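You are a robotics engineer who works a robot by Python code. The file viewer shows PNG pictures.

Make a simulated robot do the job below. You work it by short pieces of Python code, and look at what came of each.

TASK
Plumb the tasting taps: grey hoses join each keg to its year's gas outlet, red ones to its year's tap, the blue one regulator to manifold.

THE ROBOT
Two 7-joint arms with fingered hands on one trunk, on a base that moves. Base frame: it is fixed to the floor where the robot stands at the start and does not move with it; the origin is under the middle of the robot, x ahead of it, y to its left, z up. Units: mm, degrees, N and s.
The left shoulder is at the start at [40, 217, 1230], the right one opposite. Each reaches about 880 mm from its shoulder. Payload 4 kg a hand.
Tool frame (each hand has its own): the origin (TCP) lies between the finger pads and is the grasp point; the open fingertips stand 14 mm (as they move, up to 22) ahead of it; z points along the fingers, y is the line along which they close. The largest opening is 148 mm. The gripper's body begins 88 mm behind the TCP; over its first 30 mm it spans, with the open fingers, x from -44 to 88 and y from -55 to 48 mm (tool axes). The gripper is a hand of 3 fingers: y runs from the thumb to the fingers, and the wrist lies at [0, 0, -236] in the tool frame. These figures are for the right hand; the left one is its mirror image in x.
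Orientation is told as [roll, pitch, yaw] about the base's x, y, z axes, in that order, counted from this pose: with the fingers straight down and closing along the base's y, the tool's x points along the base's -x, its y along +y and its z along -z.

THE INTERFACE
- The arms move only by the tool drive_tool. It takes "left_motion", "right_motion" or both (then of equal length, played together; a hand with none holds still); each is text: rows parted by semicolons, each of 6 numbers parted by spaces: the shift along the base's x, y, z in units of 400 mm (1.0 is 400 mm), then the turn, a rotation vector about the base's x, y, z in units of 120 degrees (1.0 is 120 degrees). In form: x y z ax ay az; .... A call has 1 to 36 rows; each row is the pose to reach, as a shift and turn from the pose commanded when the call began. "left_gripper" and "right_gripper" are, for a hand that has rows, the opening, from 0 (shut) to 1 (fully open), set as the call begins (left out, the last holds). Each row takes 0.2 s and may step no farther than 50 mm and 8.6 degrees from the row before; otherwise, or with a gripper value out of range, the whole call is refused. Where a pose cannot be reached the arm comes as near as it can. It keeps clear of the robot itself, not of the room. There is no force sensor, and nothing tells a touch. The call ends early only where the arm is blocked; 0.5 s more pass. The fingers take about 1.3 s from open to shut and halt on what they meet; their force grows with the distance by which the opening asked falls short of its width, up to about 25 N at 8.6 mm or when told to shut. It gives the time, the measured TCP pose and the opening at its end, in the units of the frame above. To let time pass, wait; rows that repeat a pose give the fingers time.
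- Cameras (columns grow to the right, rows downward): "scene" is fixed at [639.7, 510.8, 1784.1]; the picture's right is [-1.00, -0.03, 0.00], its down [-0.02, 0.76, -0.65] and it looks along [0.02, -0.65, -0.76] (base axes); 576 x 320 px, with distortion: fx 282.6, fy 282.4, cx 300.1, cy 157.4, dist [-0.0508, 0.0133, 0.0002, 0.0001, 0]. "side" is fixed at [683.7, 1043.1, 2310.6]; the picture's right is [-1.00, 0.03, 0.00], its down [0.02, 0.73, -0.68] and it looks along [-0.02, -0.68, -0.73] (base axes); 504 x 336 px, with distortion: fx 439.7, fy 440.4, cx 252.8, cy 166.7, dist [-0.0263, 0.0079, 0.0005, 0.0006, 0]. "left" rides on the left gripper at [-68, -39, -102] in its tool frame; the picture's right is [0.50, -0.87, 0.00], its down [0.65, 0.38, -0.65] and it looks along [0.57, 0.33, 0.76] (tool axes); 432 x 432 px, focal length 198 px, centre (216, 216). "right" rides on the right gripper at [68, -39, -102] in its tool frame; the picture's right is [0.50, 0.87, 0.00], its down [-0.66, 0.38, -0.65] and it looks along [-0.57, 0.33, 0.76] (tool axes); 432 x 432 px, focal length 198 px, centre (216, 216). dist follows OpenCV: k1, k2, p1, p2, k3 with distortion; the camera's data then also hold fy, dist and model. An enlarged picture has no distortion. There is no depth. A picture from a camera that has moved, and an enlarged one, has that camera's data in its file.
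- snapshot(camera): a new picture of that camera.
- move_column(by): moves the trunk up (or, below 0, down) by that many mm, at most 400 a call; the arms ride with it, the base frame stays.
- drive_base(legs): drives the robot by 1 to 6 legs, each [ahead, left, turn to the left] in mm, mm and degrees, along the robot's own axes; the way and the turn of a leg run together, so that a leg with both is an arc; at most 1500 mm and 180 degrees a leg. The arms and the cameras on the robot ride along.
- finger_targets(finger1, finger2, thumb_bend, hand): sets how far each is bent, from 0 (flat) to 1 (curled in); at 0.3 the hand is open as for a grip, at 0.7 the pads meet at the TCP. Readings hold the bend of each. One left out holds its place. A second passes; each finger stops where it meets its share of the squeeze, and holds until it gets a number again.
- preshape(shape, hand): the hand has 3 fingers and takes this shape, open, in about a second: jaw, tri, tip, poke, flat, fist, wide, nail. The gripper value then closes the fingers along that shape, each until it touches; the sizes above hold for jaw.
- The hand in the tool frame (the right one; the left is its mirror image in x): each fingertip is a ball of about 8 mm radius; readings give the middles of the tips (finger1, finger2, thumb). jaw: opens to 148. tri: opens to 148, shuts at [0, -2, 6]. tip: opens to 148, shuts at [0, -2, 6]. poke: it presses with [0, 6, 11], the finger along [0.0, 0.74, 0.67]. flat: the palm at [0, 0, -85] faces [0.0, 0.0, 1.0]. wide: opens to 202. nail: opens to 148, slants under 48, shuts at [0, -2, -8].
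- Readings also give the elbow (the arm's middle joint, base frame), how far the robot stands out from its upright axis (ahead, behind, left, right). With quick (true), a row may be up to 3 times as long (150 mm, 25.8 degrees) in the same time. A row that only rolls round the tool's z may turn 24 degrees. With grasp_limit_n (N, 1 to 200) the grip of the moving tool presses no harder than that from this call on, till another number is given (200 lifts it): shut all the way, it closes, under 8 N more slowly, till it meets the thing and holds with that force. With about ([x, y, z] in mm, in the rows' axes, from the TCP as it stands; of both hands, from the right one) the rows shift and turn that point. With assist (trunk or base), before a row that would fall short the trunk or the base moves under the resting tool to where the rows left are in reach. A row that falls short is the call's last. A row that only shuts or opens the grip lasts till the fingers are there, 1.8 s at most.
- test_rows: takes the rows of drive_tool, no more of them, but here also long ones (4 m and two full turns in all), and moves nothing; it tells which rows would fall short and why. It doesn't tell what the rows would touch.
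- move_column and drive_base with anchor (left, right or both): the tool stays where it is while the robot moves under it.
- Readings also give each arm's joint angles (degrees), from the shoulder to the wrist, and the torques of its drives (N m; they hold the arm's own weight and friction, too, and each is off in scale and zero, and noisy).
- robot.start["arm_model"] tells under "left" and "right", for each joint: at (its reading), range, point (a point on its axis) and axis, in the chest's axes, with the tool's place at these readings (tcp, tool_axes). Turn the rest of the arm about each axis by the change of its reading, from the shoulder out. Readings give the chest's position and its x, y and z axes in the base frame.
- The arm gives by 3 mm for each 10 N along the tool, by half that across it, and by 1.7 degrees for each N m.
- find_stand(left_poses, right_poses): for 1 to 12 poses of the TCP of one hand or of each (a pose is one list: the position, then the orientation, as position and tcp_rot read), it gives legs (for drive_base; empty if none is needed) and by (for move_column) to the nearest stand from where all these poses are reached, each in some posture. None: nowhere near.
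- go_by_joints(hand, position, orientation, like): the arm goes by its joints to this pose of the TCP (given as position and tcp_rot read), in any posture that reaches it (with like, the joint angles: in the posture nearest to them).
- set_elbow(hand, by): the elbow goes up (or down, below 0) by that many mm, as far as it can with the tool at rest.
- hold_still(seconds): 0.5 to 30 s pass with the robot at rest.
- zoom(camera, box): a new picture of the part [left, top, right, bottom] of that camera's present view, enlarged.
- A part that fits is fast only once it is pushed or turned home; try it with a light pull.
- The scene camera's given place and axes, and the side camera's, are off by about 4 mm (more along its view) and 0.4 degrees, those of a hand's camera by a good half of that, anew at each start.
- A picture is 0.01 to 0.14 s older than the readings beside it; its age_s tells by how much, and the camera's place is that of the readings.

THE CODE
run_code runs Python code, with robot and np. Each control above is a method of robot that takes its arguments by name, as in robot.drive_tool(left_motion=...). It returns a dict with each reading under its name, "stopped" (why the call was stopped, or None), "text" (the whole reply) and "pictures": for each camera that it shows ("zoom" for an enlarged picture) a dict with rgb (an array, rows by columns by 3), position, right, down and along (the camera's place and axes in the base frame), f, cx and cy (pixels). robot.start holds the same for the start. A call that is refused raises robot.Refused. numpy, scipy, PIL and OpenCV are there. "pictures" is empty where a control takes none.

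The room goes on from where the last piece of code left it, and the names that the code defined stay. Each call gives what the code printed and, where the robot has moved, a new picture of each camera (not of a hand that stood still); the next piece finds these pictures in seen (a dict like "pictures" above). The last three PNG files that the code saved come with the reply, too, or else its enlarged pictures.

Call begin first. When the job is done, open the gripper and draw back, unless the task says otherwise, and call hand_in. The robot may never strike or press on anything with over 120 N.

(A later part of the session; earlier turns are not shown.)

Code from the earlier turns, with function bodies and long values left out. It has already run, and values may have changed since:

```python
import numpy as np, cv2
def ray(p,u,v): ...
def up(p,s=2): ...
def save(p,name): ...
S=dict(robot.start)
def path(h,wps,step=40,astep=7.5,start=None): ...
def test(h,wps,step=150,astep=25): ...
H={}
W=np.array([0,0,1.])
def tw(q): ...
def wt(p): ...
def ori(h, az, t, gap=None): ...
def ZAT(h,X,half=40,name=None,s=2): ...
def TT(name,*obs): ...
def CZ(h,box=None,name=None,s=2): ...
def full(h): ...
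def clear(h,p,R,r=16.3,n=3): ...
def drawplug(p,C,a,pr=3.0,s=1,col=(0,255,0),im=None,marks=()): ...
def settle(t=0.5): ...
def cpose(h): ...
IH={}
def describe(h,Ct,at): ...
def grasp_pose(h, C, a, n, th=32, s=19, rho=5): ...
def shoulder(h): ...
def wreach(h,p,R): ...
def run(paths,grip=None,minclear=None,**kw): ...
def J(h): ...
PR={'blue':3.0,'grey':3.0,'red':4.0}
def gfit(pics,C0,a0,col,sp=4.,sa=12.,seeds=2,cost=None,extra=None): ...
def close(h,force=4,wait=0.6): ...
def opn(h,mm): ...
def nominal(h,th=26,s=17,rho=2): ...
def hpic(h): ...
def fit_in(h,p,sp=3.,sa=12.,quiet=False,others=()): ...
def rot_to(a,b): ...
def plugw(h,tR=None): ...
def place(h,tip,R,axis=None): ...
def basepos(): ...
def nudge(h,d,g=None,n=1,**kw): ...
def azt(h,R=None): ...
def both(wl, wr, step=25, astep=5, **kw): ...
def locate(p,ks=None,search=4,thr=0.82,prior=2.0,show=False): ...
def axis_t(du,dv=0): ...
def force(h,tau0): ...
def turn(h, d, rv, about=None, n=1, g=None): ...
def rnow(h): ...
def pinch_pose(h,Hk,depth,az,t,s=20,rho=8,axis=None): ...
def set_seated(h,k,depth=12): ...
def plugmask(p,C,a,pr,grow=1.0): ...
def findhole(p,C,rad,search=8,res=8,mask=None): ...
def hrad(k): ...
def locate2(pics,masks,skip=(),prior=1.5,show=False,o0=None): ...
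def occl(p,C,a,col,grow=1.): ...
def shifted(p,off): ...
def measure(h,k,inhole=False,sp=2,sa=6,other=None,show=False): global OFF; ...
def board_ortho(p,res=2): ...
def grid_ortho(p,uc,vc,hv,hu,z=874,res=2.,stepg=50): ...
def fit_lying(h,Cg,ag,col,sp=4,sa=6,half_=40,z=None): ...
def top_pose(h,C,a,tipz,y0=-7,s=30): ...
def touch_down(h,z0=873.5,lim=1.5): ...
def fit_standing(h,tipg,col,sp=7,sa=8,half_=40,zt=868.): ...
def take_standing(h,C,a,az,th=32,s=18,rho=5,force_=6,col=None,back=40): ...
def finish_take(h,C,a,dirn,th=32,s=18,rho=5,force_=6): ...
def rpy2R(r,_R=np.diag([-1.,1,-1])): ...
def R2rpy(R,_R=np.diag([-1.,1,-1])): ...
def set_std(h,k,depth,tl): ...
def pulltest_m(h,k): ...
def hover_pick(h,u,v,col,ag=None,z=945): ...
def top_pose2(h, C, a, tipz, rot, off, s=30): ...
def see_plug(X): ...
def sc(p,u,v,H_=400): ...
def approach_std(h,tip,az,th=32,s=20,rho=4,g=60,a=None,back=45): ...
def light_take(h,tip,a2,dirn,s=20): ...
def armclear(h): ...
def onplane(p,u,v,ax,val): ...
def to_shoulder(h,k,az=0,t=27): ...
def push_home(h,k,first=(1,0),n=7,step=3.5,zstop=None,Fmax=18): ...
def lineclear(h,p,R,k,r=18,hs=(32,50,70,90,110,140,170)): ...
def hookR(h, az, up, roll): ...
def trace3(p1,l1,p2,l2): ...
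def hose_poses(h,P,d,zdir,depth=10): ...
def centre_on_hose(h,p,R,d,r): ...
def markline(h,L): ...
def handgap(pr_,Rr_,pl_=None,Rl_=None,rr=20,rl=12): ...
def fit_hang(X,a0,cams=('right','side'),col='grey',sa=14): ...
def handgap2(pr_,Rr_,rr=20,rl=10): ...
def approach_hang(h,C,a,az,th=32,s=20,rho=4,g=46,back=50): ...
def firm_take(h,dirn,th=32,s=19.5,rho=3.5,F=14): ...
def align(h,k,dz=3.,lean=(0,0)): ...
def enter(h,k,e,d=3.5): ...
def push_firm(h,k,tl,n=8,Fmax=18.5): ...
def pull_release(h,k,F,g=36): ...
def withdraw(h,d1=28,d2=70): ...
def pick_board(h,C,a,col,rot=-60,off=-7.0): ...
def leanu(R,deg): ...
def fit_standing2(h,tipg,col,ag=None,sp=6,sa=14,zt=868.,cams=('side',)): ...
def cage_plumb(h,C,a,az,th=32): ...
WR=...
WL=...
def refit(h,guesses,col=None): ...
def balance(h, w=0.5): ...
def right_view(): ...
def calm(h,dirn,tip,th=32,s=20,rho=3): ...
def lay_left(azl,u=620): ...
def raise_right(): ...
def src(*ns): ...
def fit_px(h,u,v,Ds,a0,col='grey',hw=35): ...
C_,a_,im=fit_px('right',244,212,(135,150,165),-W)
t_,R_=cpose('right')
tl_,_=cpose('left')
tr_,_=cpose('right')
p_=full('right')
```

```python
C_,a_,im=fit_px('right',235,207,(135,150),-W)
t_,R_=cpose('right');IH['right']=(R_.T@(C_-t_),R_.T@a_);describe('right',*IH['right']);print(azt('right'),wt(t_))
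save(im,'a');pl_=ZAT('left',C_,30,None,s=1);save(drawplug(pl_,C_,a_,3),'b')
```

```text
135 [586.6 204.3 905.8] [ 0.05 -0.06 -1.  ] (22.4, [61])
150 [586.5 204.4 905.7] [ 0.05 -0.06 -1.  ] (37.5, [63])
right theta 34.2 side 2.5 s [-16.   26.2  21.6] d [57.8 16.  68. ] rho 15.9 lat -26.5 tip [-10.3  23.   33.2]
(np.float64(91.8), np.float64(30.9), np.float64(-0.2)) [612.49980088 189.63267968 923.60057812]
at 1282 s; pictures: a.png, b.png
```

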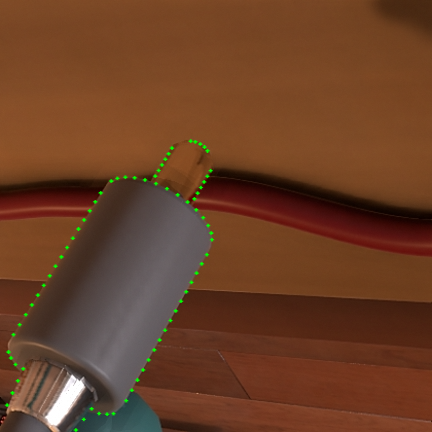

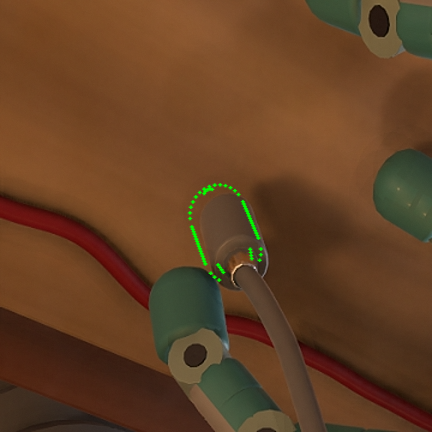

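```python
for nm,L_,h_ in (('L',WL,'left'),('R',WR,'right')):
    for p_,R_ in L_: print(nm,None if p_ is None else wt(p_).round(), None if R_ is None else tuple(map(float,azt(h_,R_))))
print(J('left'),J('right'))
ps_=CZ('scene',[270,40,370,160],None,s=1);pd_=CZ('side',[235,65,325,175],None,s=1)
save(up(ps_,2),'a');save(up(pd_,2),'b')
```

```text
L [ 620.  270. 1000.] (-85.0, 25.0, 0.0)
L [ 625.  215. 1230.] (-80.0, 20.0, 0.0)
L [ 645.   20. 1290.] (-75.0, 20.0, -0.0)
L [ 670. -135. 1290.] (-65.0, 20.0, 0.0)
L [ 680. -135. 1250.] (-60.0, 20.0, 0.0)
L [ 685. -125. 1225.] (-60.0, 20.0, 0.0)
R [ 655.  125. 1210.] None
R [ 650.   20. 1285.] (55.0, 15.0, -0.0)
R [ 660. -180. 1295.] (30.0, 18.0, -0.0)
R [ 695. -345. 1280.] (10.0, 20.0, -0.0)
R [ 705. -345. 1180.] (-2.0, 21.7, 8.7)
R [ 716. -335. 1108.] (-2.0, 21.7, 8.7)
[94, 67, -72, 104, -114, 125, -34] [68, -1, -99, 81, -122, 56, 38]
at 1284 s; pictures: a.png, b.png
```

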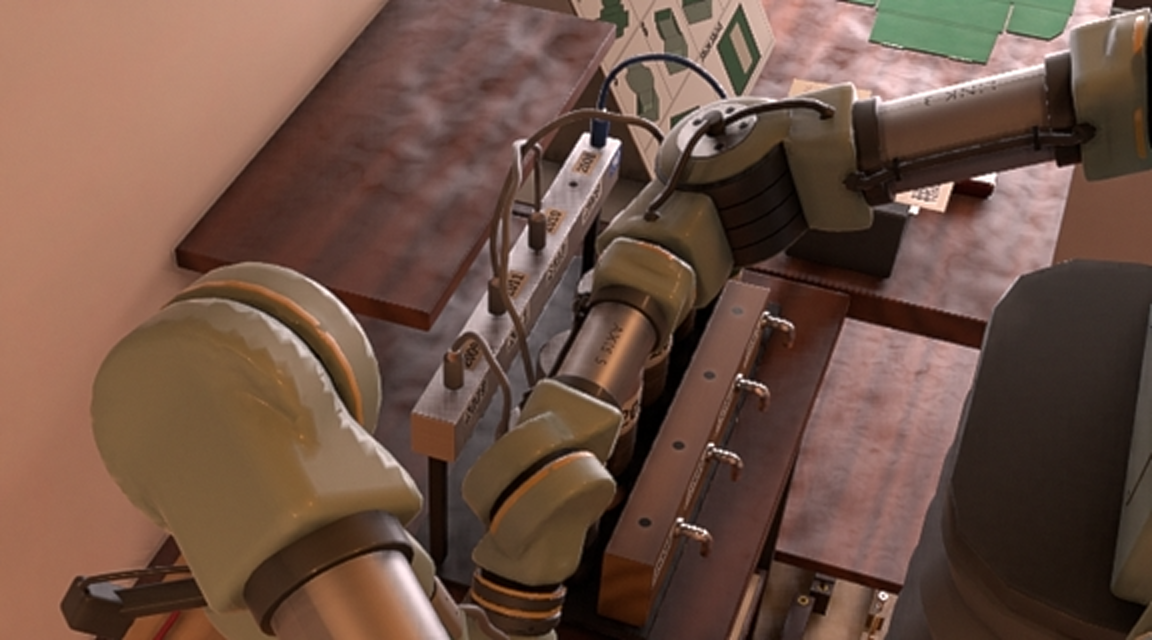

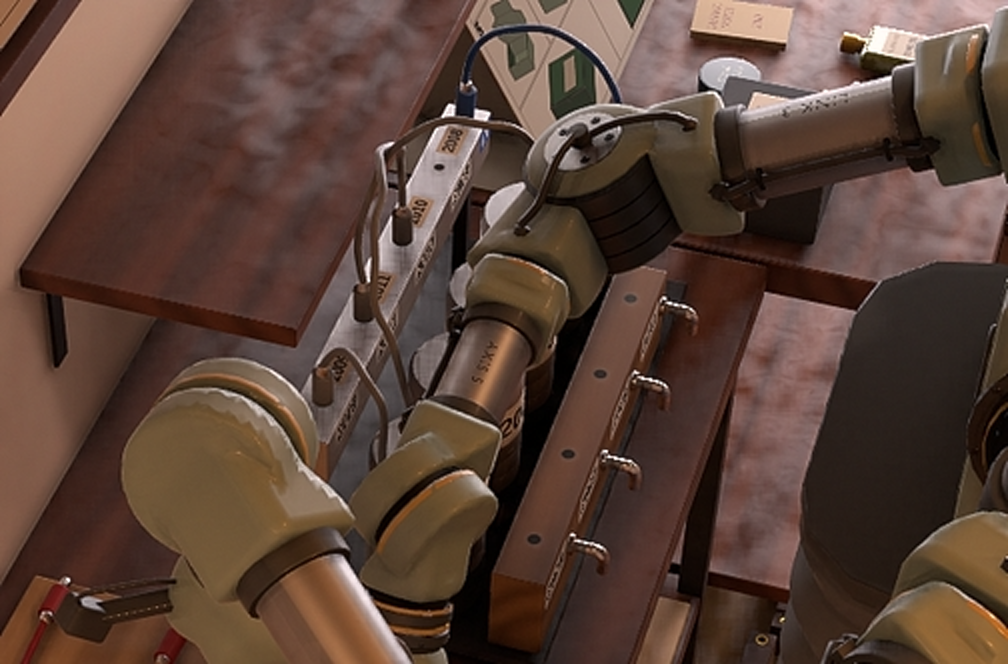

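```python
ps2=up(ps_,2);pd2=up(pd_,2)
Lb=trace3(ps2,[(603,90),(620,63),(655,57),(695,67),(720,92)],pd2,[(466,85),(468,60),(480,38),(505,29),(540,29),(580,42),(605,68),(618,100)])
for u_,v_ in [(466,85),(468,60),(480,38),(505,29),(540,29),(580,42),(605,68),(618,100)]:print(onplane(pd2,u_,v_,1,-460).round())
for az_ in (-25,-15,-8,0,10):
    for tt in (20,25,30):
        pp_,Rp=pinch_pose('right',H['M3'],7,az_,tt,s=20,rho=4);print(az_,tt,clear('right',pp_,Rp,r=18,n=2),'cam',wt(pp_+Rp@[72,-41,-108]).round())
```

```text
[ 725. -398. 1121.] 0.0 12
[ 725. -445. 1121.] 0.2 44
[ 697. -455. 1127.] 0.1 70
[ 664. -463. 1121.] 0.3 94
[ 643. -484. 1091.] 0.1 114
[ 742. -460. 1061.]
[ 741. -460. 1085.]
[ 732. -460. 1108.]
[ 713. -460. 1120.]
[ 685. -460. 1126.]
[ 653. -460. 1122.]
[ 632. -460. 1102.]
[ 619. -460. 1075.]
-25 20 [('shelf', -13.8), ('man', 9.1)] cam [ 637. -415. 1152.]
-25 25 [('shelf', -11.4), ('man', 7.3)] cam [ 630. -412. 1144.]
-25 30 [('shelf', -9.0), ('man', 5.6)] cam [ 623. -409. 1136.]
-15 20 [('shelf', -8.7), ('man', 9.2)] cam [ 643. -433. 1152.]
-15 25 [('shelf', -6.2), ('man', 7.4)] cam [ 636. -431. 1144.]
-15 30 [('shelf', -4.0), ('man', 5.6)] cam [ 629. -429. 1136.]
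-8 20 [('shelf', -4.9), ('man', 9.3)] cam [ 650. -445. 1152.]
-8 25 [('shelf', -2.5), ('man', 7.4)] cam [ 642. -444. 1144.]
-8 30 [('shelf', -0.8), ('man', 5.6)] cam [ 635. -443. 1136.]
0 20 [('shelf', -0.4), ('man', 9.3)] cam [ 659. -457. 1152.]
0 25 [('shelf', 1.3), ('man', 7.4)] cam [ 651. -457. 1144.]
0 30 [('shelf', 3.0), ('man', 5.7)] cam [ 644. -457. 1136.]
10 20 [('shelf', -6.0), ('man', 9.2)] cam [ 673. -470. 1152.]
10 25 [('shelf', -3.4), ('man', 7.4)] cam [ 665. -471. 1144.]
10 30 [('shelf', -1.7), ('man', 5.6)] cam [ 658. -473. 1136.]
at 1284 s; pictures: none, as the robot has not moved
```

```python
h='right';dirn=tw([np.cos(np.radians(92)),np.sin(np.radians(92)),0])
pg,Rg,ng=grasp_pose(h,C_,a_,dirn,th=35,s=20,rho=4);print(wt(pg),azt(h,Rg),clear(h,pg,Rg,r=40))
cpose(h);run({h:path(h,[(pg-3*ng,Rg)],6,3)});opn(h,44);settle(1)
t_,R_=cpose(h);IH[h]=(R_.T@(C_-t_),R_.T@a_);im=fit_in(h,hpic(h),4,10);save(im,'a')
```

```text
[585.77090358 198.80706488 926.06019889] (np.float64(93.6), np.float64(31.6), np.float64(-3.1)) [('board', 25.5), ('table', 31.5), ('keg0', 144.7)]
(1.4, [16]) right theta 37.7 side -16.9 s [-7.8 10.8 25.1] d [34.  23.8 25.7] rho 11.5 lat -1.6 tip [-0.6 11.  27.3]
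at 1292 s; pictures: scene, right, side, a.png
```

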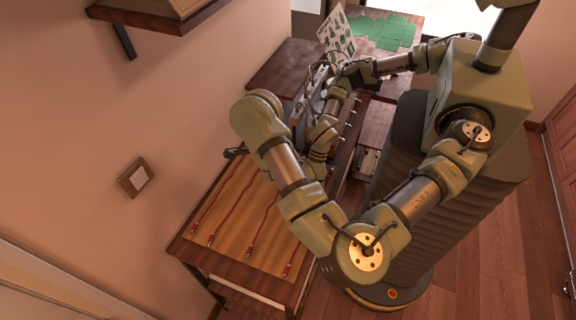

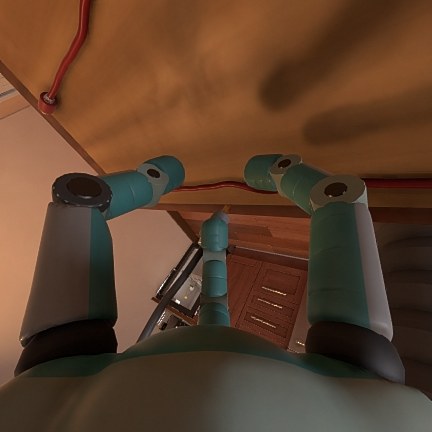

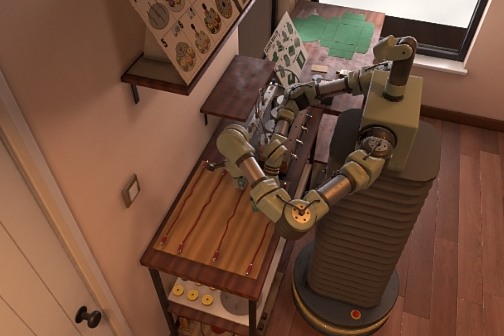

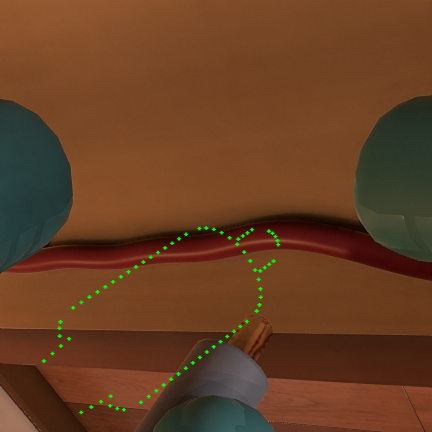

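```python
settle(1)
pl_=CZ('left',[170,60,330,280],None,s=1);save(up(pl_,2),'a');pr_=CZ('right',[120,170,280,350],None,s=1);save(up(pr_,2),'b')
print(wt(cpose('left')[0]),azt('left'))
```

```text
[ 620.10821444  316.03279143 1226.32553074] (np.float64(-92.0), np.float64(16.3), np.float64(-0.1))
at 1296 s; pictures: scene, side, a.png, b.png
```

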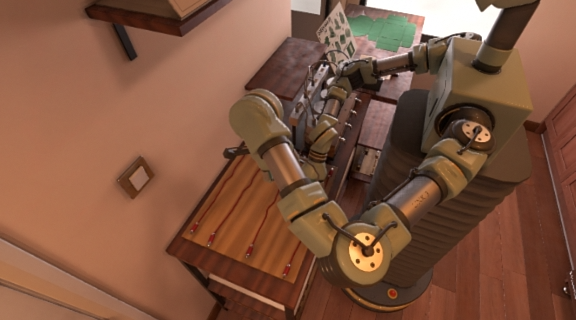

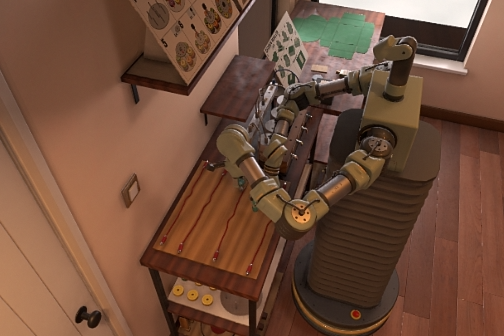

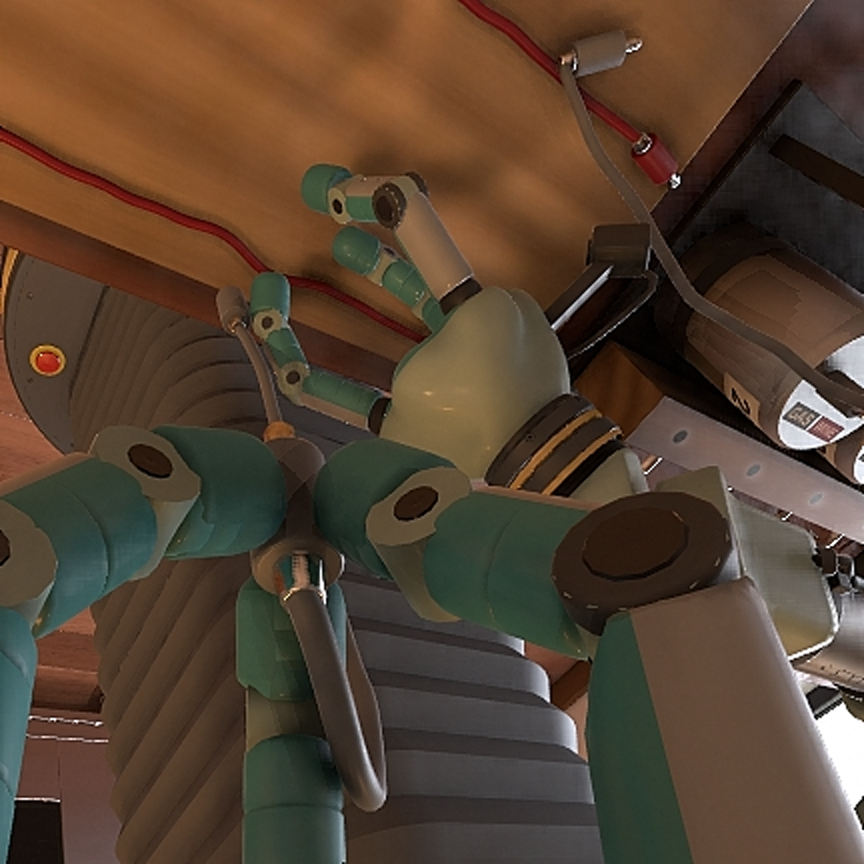

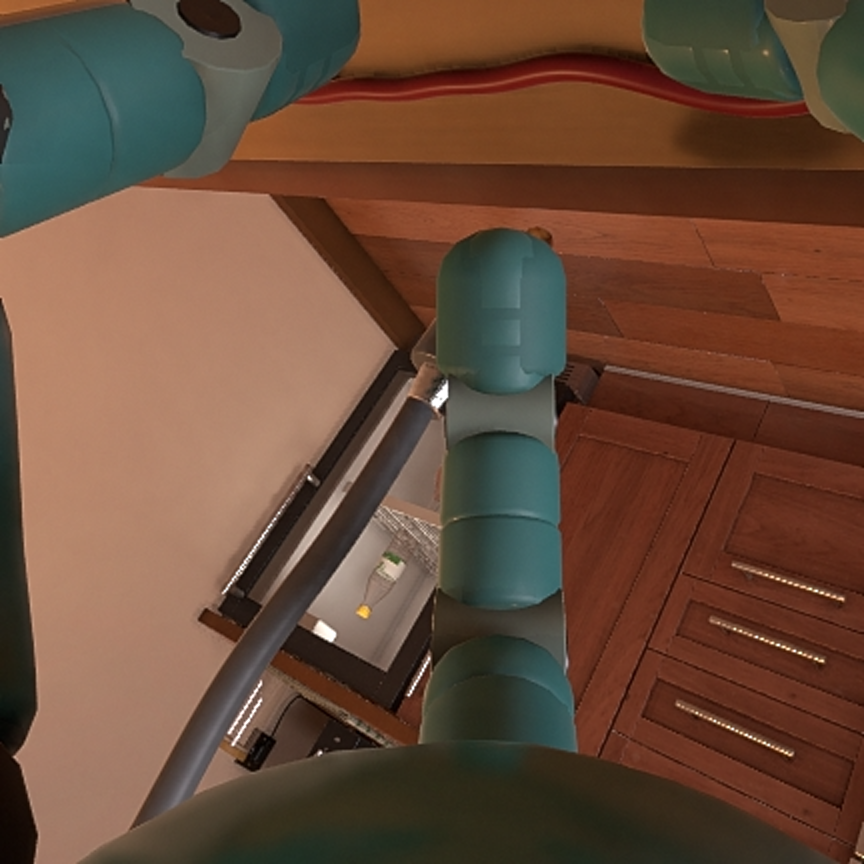

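```python
im=fit_in('left',hpic('left'),3,10);print(wt(plugw('left')[1]).round(2))
tr_,_=cpose('right')
run({'right':path('right',[(tr_+tw([5,-55,8]),None)],12,5)})
tl_,Rl_=cpose('left');Rn=rot_to(Rl_@IH['left'][1],axis_t(0,12))@Rl_;print(azt('left',Rn))
run({'left':path('left',[(tl_+tw([0,8,0]),Rn)],5,2)});settle(4)
save(im,'a');save(up(full('right')),'b');save(up(full('left')),'c')
```

```text
(23.9, [19]) left theta 11.8 side -7.2 s [18.8 24.2 21.7] d [13.3 12.1 13.9] rho 1.0 lat 3.0 tip [-5.5  1.8 38.2]
[ 0.12 -0.08 -0.99]
(np.float64(-89.6), np.float64(-0.3), np.float64(-7.2))
at 1309 s; pictures: scene, right, left, side, a.png, b.png, c.png
```

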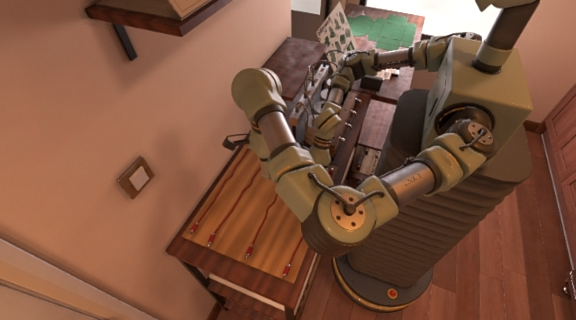

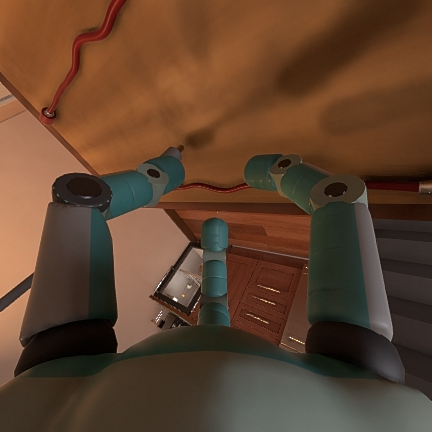

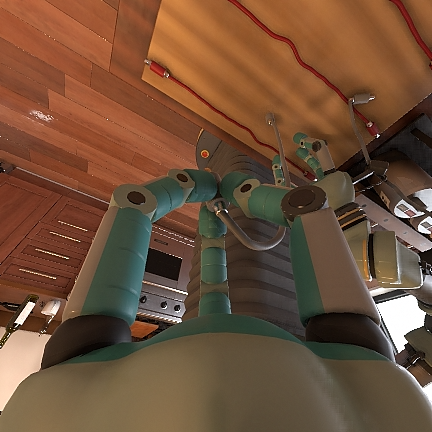

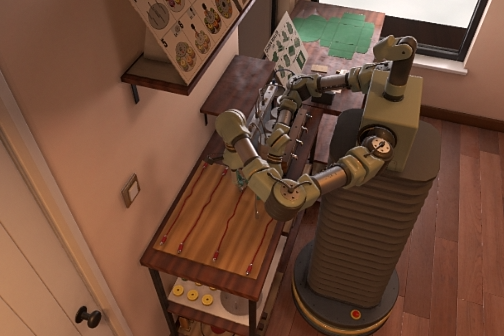

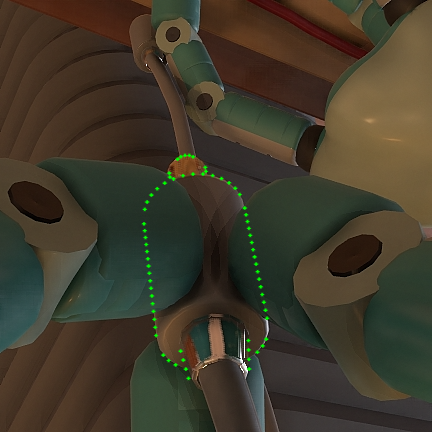

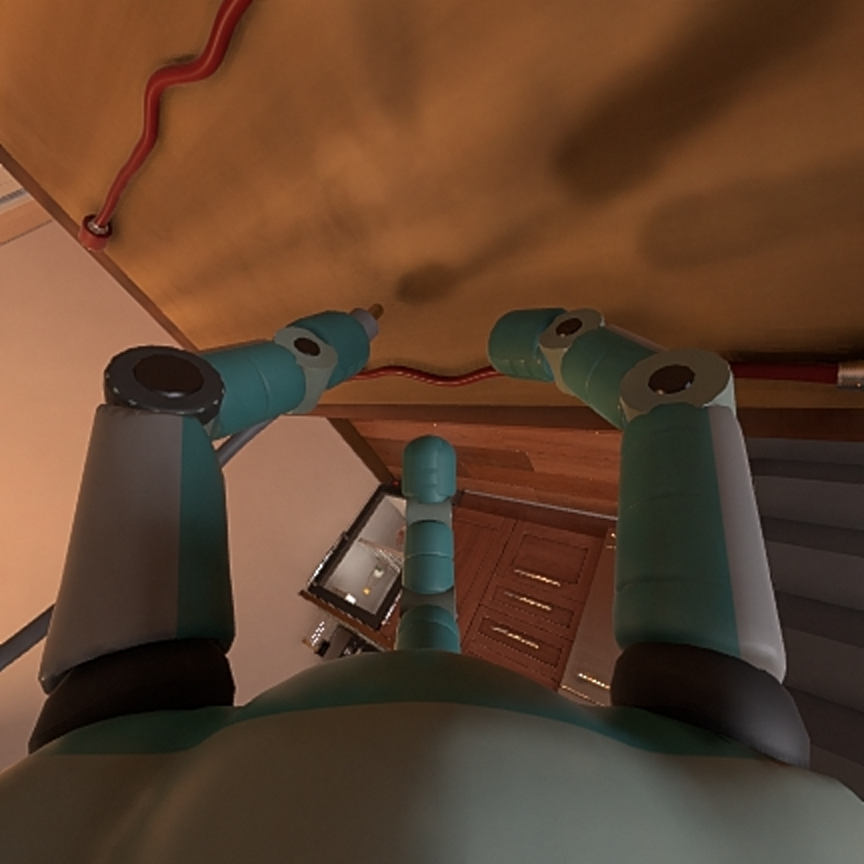

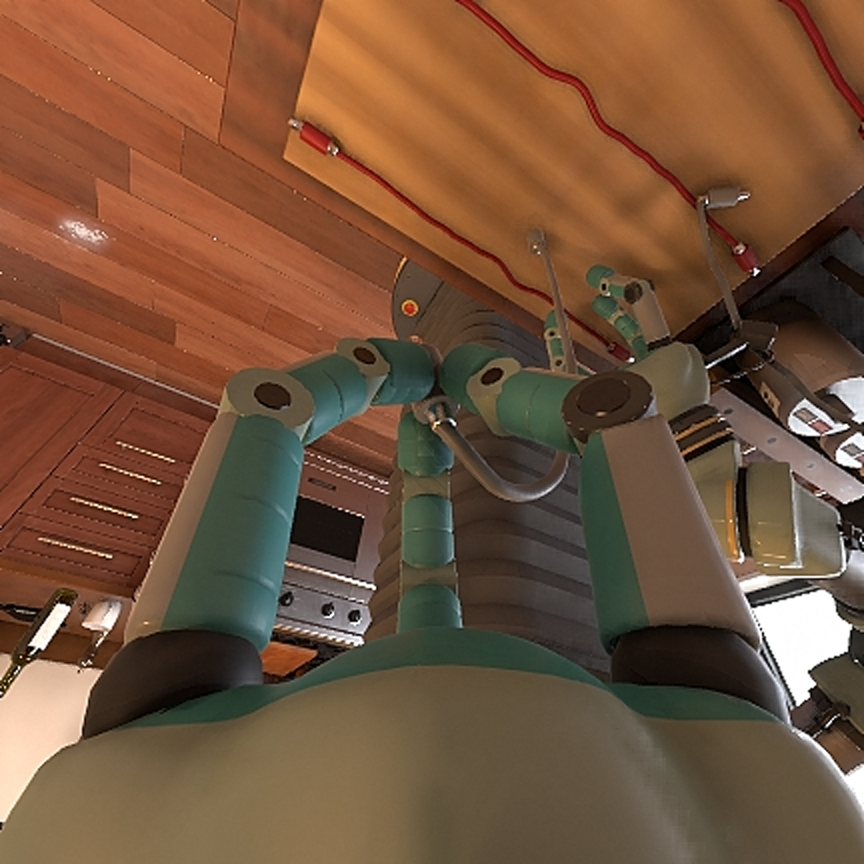

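```python
fr_=full('right');fl_=full('left')
X=TT('plug',(fr_,366/2,322/2),(fl_,535/2,238/2))
pics=[ZAT('right',X,30,None,s=1),ZAT('left',X,14,None,s=1)]
C_,a_,n_=gfit(pics,X-3*W,-W,'grey',4,12);print(wt(C_).round(1),wt(a_).round(2),n_)
save(np.hstack([drawplug(p,C_,a_,3) for p in pics]),'a')
```

```text
plug [595.6 212.6 882.2] [2.5, 2.5]
[599.7 200.4 884.7] [ 0.01 -0.07 -1.  ] (23.3, [3, 51])
at 1312 s; pictures: a.png
```

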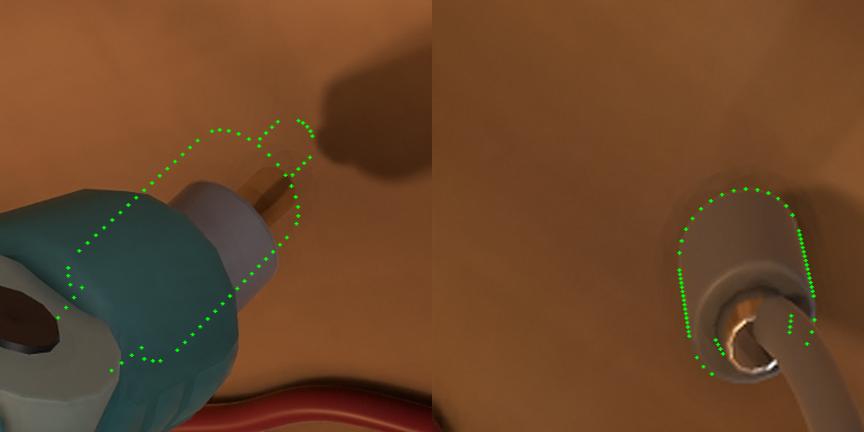

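```python
nudge('left',[0,0,-8],n=3);settle(1.0);nudge('left',[0,0,26],n=8)
tr_,_=cpose('right');run({'right':path('right',[(tr_+tw([6,15,-8]),ori('right',92,33))],8,5)},grip={'right':60/148});settle(1.5)
fr_=full('right');fl_=full('left');save(up(fr_),'b');save(up(fl_),'c')
```

```text
at 1322 s; pictures: scene, right, left, side, b.png, c.png
```

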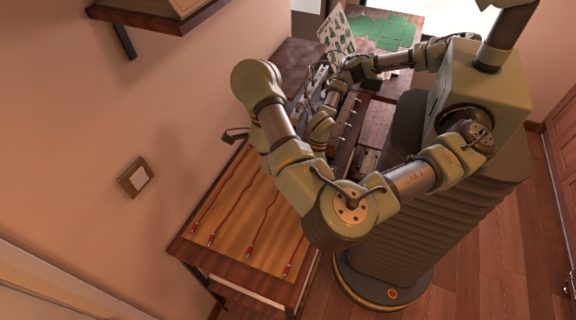

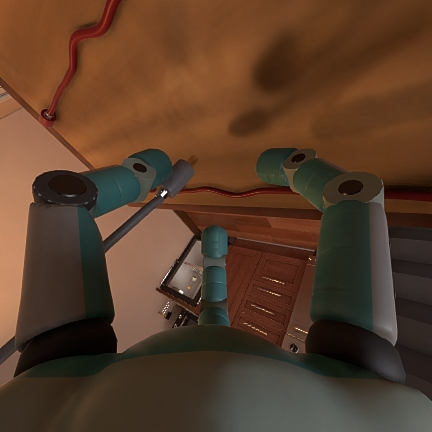

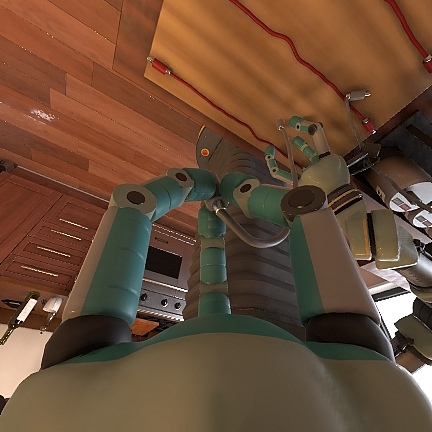

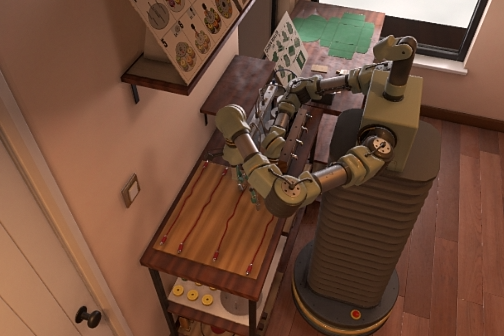

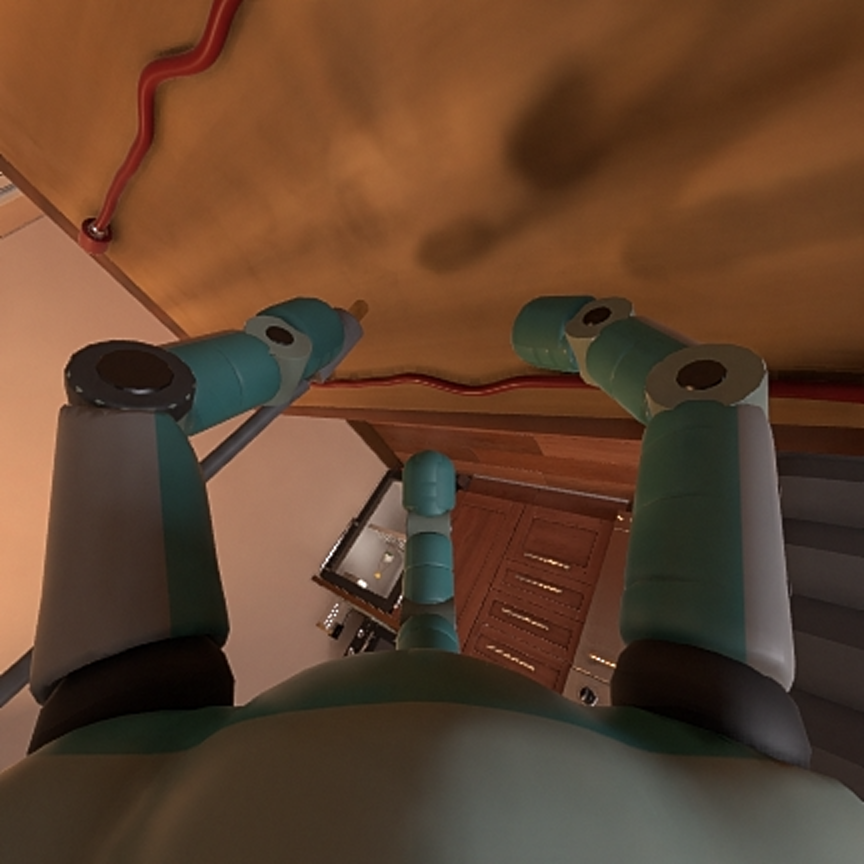

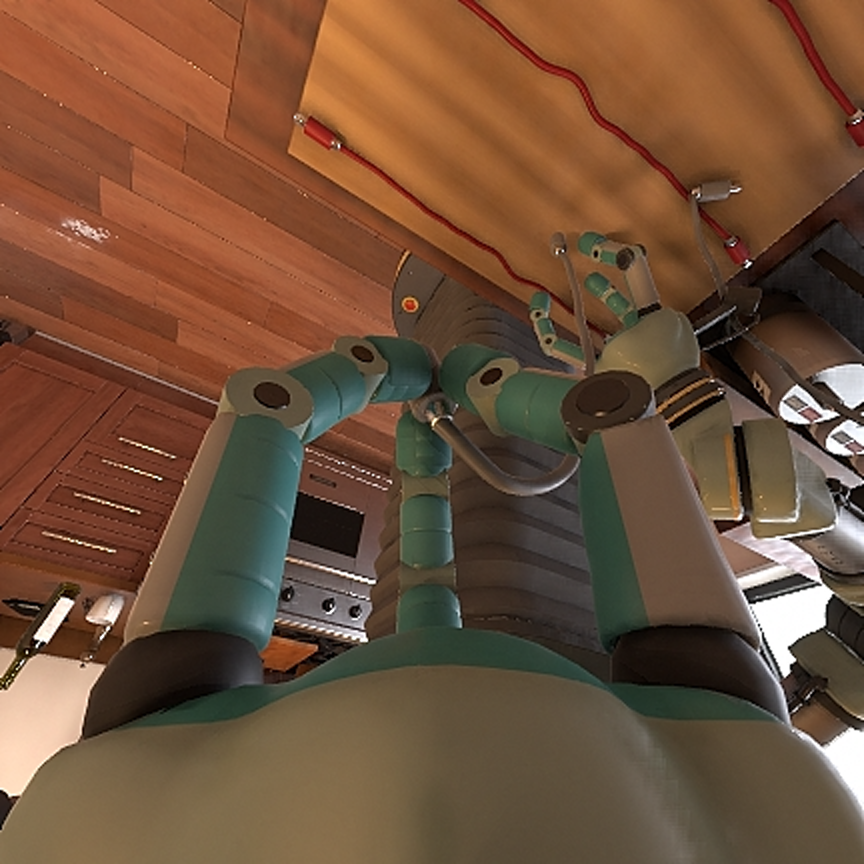

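```python
X=TT('plug',(fr_,350/2,322/2),(fl_,558/2,241/2))
tip=tw([602,201,888]);h='right'
pg,Rg,ng=grasp_pose(h,tip+12*W,-W,dirn,th=35,s=20,rho=3);print(wt(pg))
cpose(h);run({h:path(h,[(pg,Rg)],10,3)});opn(h,40);settle(0.5)
t_,R_=cpose(h);IH[h]=(R_.T@(tip+12*W-t_),R_.T@-W);im=fit_in(h,hpic(h),5,10);save(im,'a')
```

```text
plug [614.2 193.  909.8] [3.1, 3.1]
[602.20586916 195.10467871 919.98215491]
(31.3, [49]) right theta 38.2 side 1.7 s [-4.7 21.8 20.2] d [40.5 33.1 16.7] rho 21.9 lat 9.0 tip [ 6.3 -8.  35.8]
at 1328 s; pictures: scene, right, side, a.png
```

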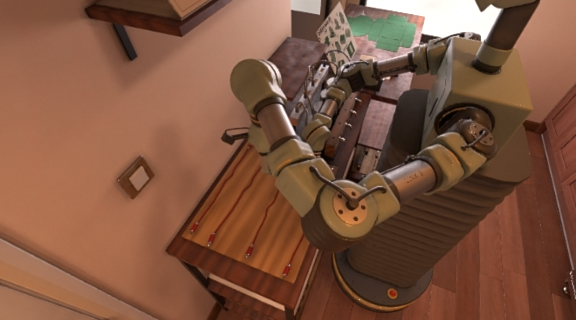

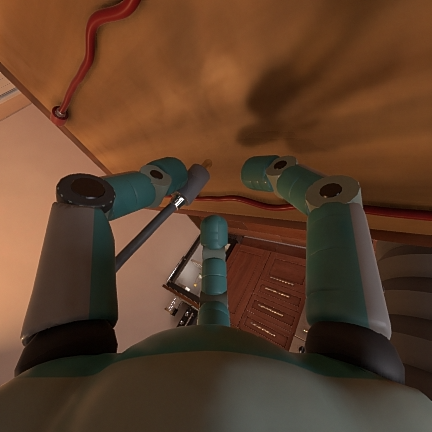

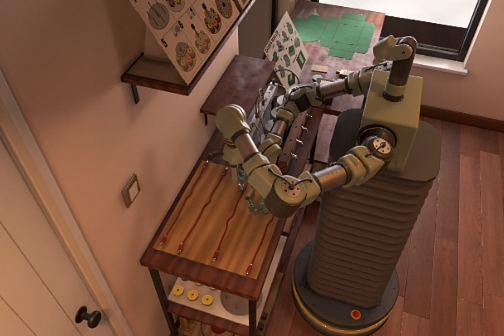

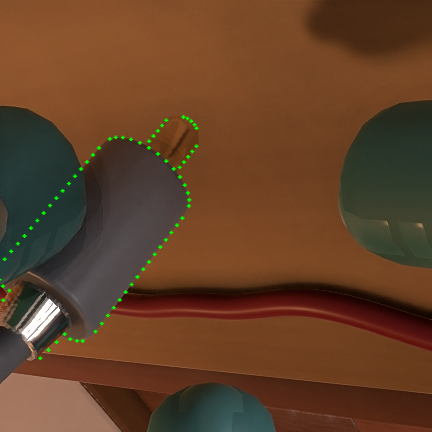

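```python
tip,a1=plugw(h,cpose(h));print(wt(tip),wt(a1))
pg,Rg,ng=grasp_pose(h,tip+12*W,-W,dirn,th=35,s=20,rho=2)
run({h:path(h,[(pg,None)],5,3)});settle(0.5)
t_,R_=cpose(h);IH[h]=(R_.T@(tip+12*W-t_),R_.T@-W);im=fit_in(h,hpic(h),5,10);save(im,'a')
```

```text
[612.0514733  213.49768041 889.20751958] [ 0.02891104 -0.05511319 -0.99806147]
(45.4, [66]) right theta 38.3 side 2.1 s [ 0.2 26.9 25. ] d [25.5 23.9 26.5] rho 4.6 lat -0.6 tip [13.7  7.3 31.4]
at 1331 s; pictures: scene, right, side, a.png
```

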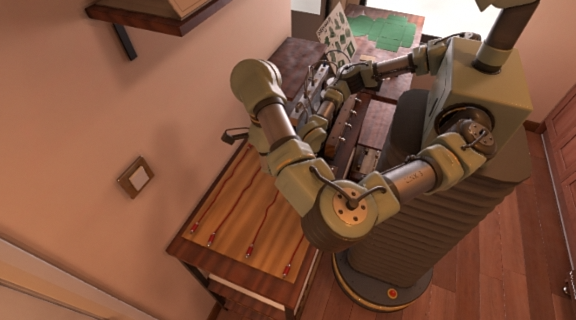

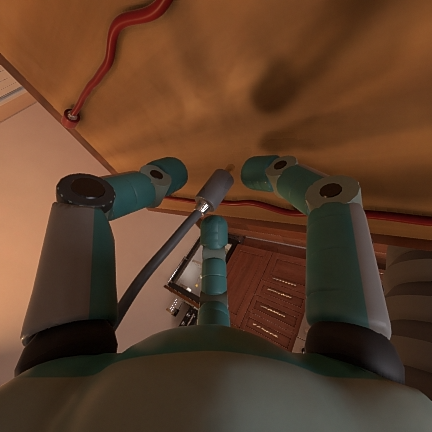

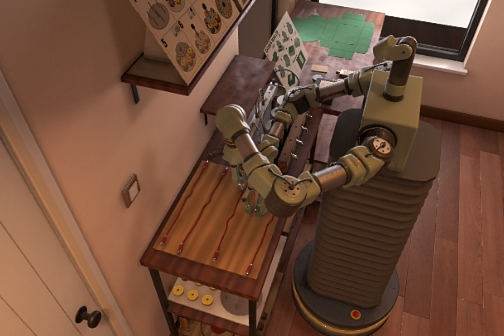

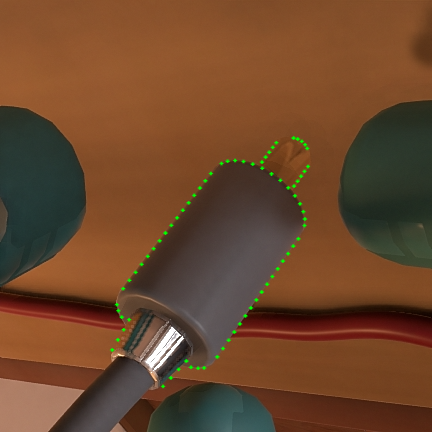

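```python
WL=[(tw(q),ori('left',az,t)) for q,az,t in [([620,335,1250],-88,5),([622,320,1260],-85,15),([625,215,1265],-80,20),([645,20,1292],-75,20),([665,-140,1295],-65,18),([668,-195,1295],-60,15),([668,-215,1285],-60,12),([668,-230,1272],-60,12)]]
WR=[(tw(q),ori('right',az,t)) for q,az,t in [([625,160,1050],85,28),([650,115,1210],68,18),([650,20,1285],55,15),([660,-180,1295],30,18),([690,-345,1285],10,20),([700,-395,1270],0,22),([705,-392,1180],-3,24),([720,-388,1108],-3,25)]]
for (pl,Rl),(pr,Rr) in zip(WL,WR):print(handgap(pr,Rr,pl,Rl,17,17),round(np.linalg.norm(pl-pr)),round(wreach('left',pl,Rl)),round(wreach('right',pr,Rr)),clear('left',pl,Rl,n=1),clear('right',pr,Rr,n=1))
print(test('left',WL));print(test('right',WR))
```

```text
189 266 448 486 [('upshelf', 101.6)] [('man', 140.2)]
146 213 456 494 [('upshelf', 104.0)] [('upshelf', 126.4)]
128 198 423 470 [('upshelf', 108.5)] [('upshelf', 96.4)]
123 201 444 408 [('upshelf', 87.3)] [('upshelf', 112.7)]
126 207 519 431 [('upshelf', 76.1)] [('upshelf', 102.3)]
116 204 561 437 [('upshelf', 72.2)] [('upshelf', 107.1)]
92 209 582 408 [('upshelf', 68.1)] [('shelf', 82.8)]
61 234 587 413 [('upshelf', 72.3)] [('shelf', 18.8)]
every row is in reach
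left fingertips at the last pose, as now bent (base frame): [[549.0, -437.0, 1266.0], [534.0, -456.0, 1268.0], [559.0, -451.0, 1269.0]]
every row is in reach
right fingertips at the last pose, as now bent (base frame): [[522.0, -602.0, 1090.0], [566.0, -595.0, 1107.0], [547.0, -640.0, 1107.0]]
at 1334 s; pictures: scene, side
```

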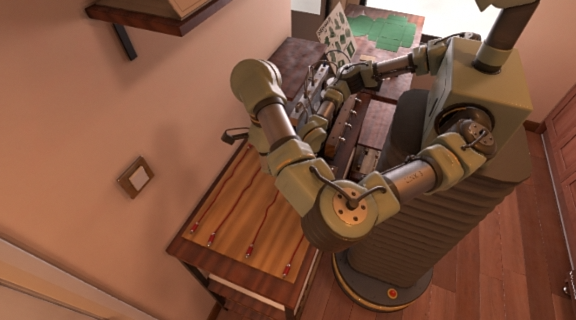

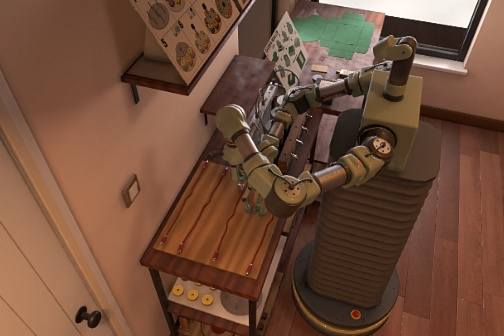

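```python
h='right';im0=fit_in(h,hpic(h),3,8)
tip,a1=plugw(h,cpose(h));C_=tip-12*a1
pg,_,ng=grasp_pose(h,C_,a1,dirn,th=37,s=20,rho=4);t_,R_=cpose(h);nudge(h,pg-t_,g=26/148,grasp_limit_n=6)
t_,R_=cpose(h);IH[h]=(R_.T@(C_-t_),R_.T@a1);im0=fit_in(h,hpic(h),3,10)
close(h,6,0.5);IH[h]=nominal(h,27,17,2);im1=fit_in(h,hpic(h),3,12)
save(np.hstack([im0,im1]),'a')
```

```text
(25.4, [59]) right theta 38.5 side 3.2 s [ 1.4 28.6 25.8] d [23.6 39.7 18.3] rho -4.6 lat 14.0 tip [26.4 -2.7 27.2]
(35.2, [43]) right theta 39.5 side 3.4 s [ 2.9 23.1 22. ] d [20.4 15.8 21.3] rho 5.0 lat -2.3 tip [12.3  7.6 29.6]
gap 10.9 [[6.5, 2.5, 5.4], [-13.6, 8.6, 6.1], [-0.1, -16.2, 5.8]]
(21.7, [23]) right theta 28.9 side 3.5 s [12.2 19.5 18.4] d [12.5 14.2 14.1] rho 7.1 lat -0.0 tip [ 7.5  2.2 32.7]
at 1342 s; pictures: scene, right, side, a.png
```

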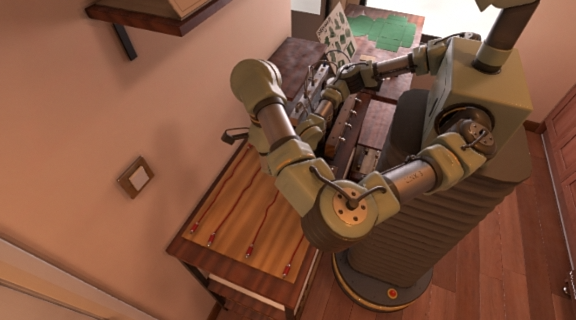

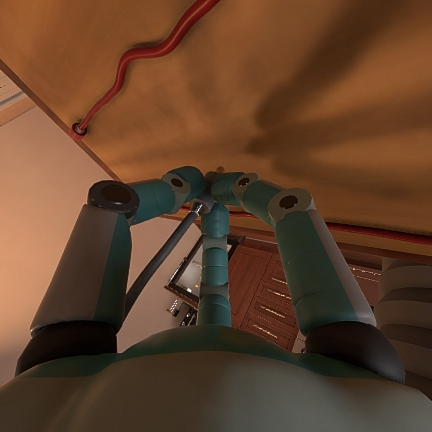

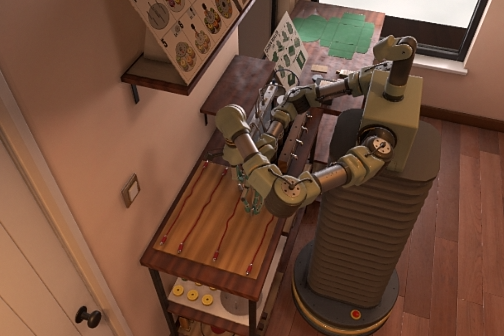

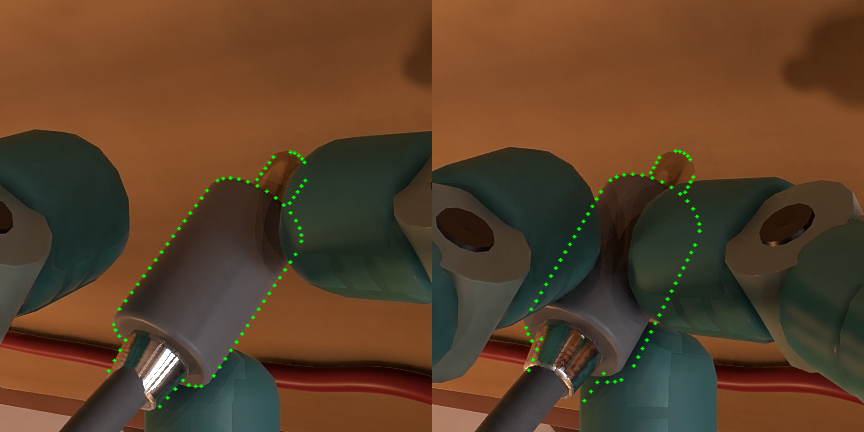

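```python
print(S['right_bend'],S['right_fingertips'])
both(WL[:2],WR[:2],step=30,astep=6)
print(S['right_bend'],S['right_fingertips'])
im1=fit_in('right',hpic('right'),3,10);save(im1,'a')
```

```text
[0.71, 0.66, 0.66] [[6.5, 2.5, 5.4], [-13.6, 8.6, 6.1], [-0.1, -16.2, 5.8]]
[0.71, 0.66, 0.66] [[4.6, 3.8, 4.9], [-13.0, 8.4, 5.4], [0.3, -14.9, 6.4]]
(23.4, [23]) right theta 26.2 side 0.9 s [15.9 21.4 20.1] d [15.1 13.4 14.1] rho 10.4 lat -0.8 tip [ 3.9  2.6 36.6]
at 1346 s; pictures: scene, right, left, side, a.png
```

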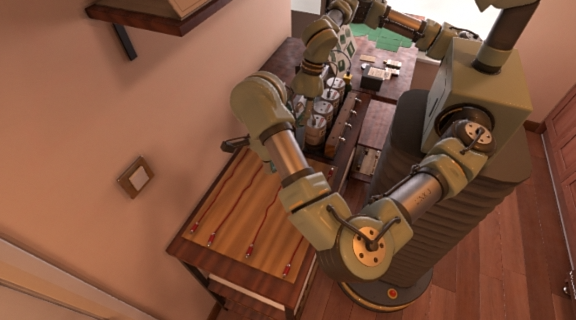

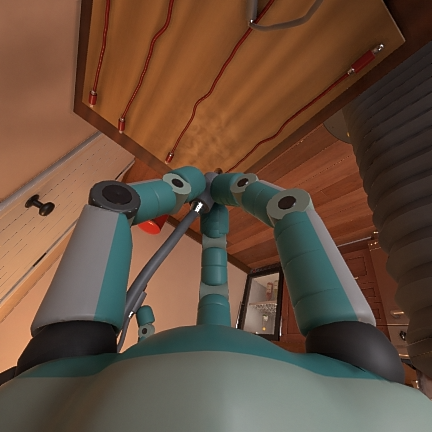

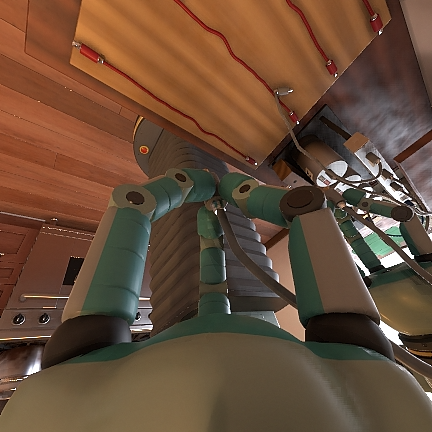

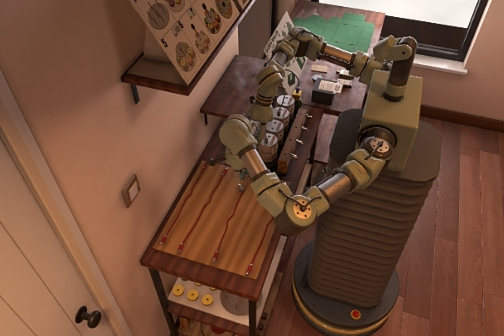

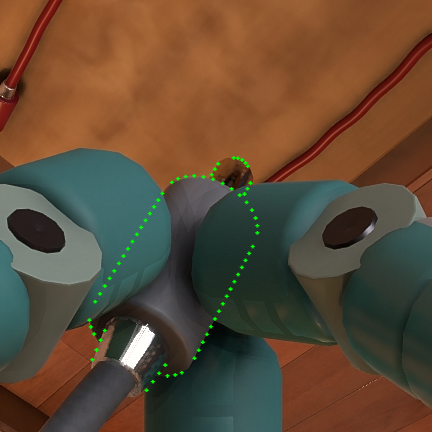

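```python
settle(2)
print(S['right_bend'],S['right_fingertips'])
im1=fit_in('right',hpic('right'),2,6);save(im1,'a')
```

```text
[0.71, 0.66, 0.66] [[4.6, 3.8, 4.9], [-13.0, 8.4, 5.4], [0.3, -14.9, 6.4]]
(24.8, [23]) right theta 26.4 side 0.9 s [16.1 21.6 20.3] d [15.3 13.3 14.2] rho 10.6 lat -0.9 tip [ 3.9  2.7 36.8]
at 1348 s; pictures: scene, side, a.png
```

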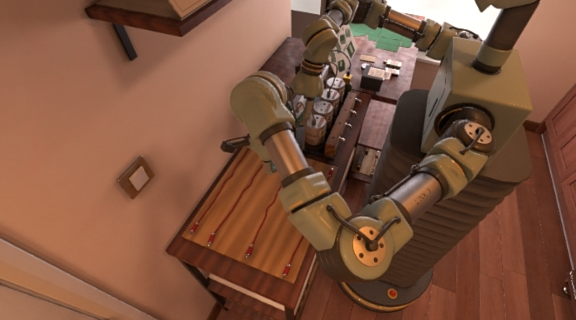

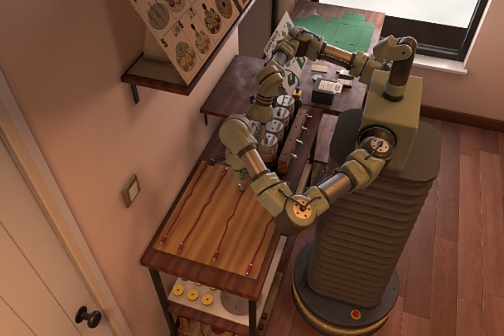

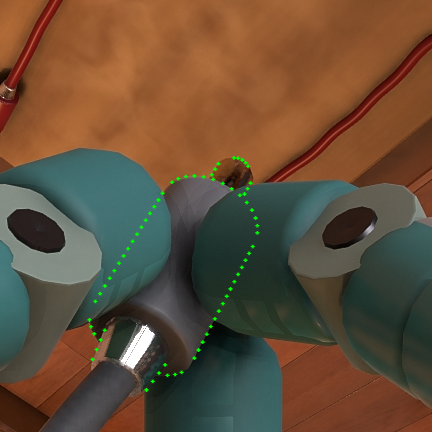

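```python
both(WL[2:7],WR[2:7],step=35,astep=6)
im1=fit_in('right',hpic('right'),3,10);save(im1,'a');save(up(full('right')),'b')
```

```text
(24.1, [17]) right theta 27.9 side 1.1 s [15.  20.9 19.6] d [15.3 13.8 13.9] rho 10.8 lat -0.5 tip [ 4.4  2.4 35.9]
at 1354 s; pictures: scene, right, left, side, a.png, b.png
```

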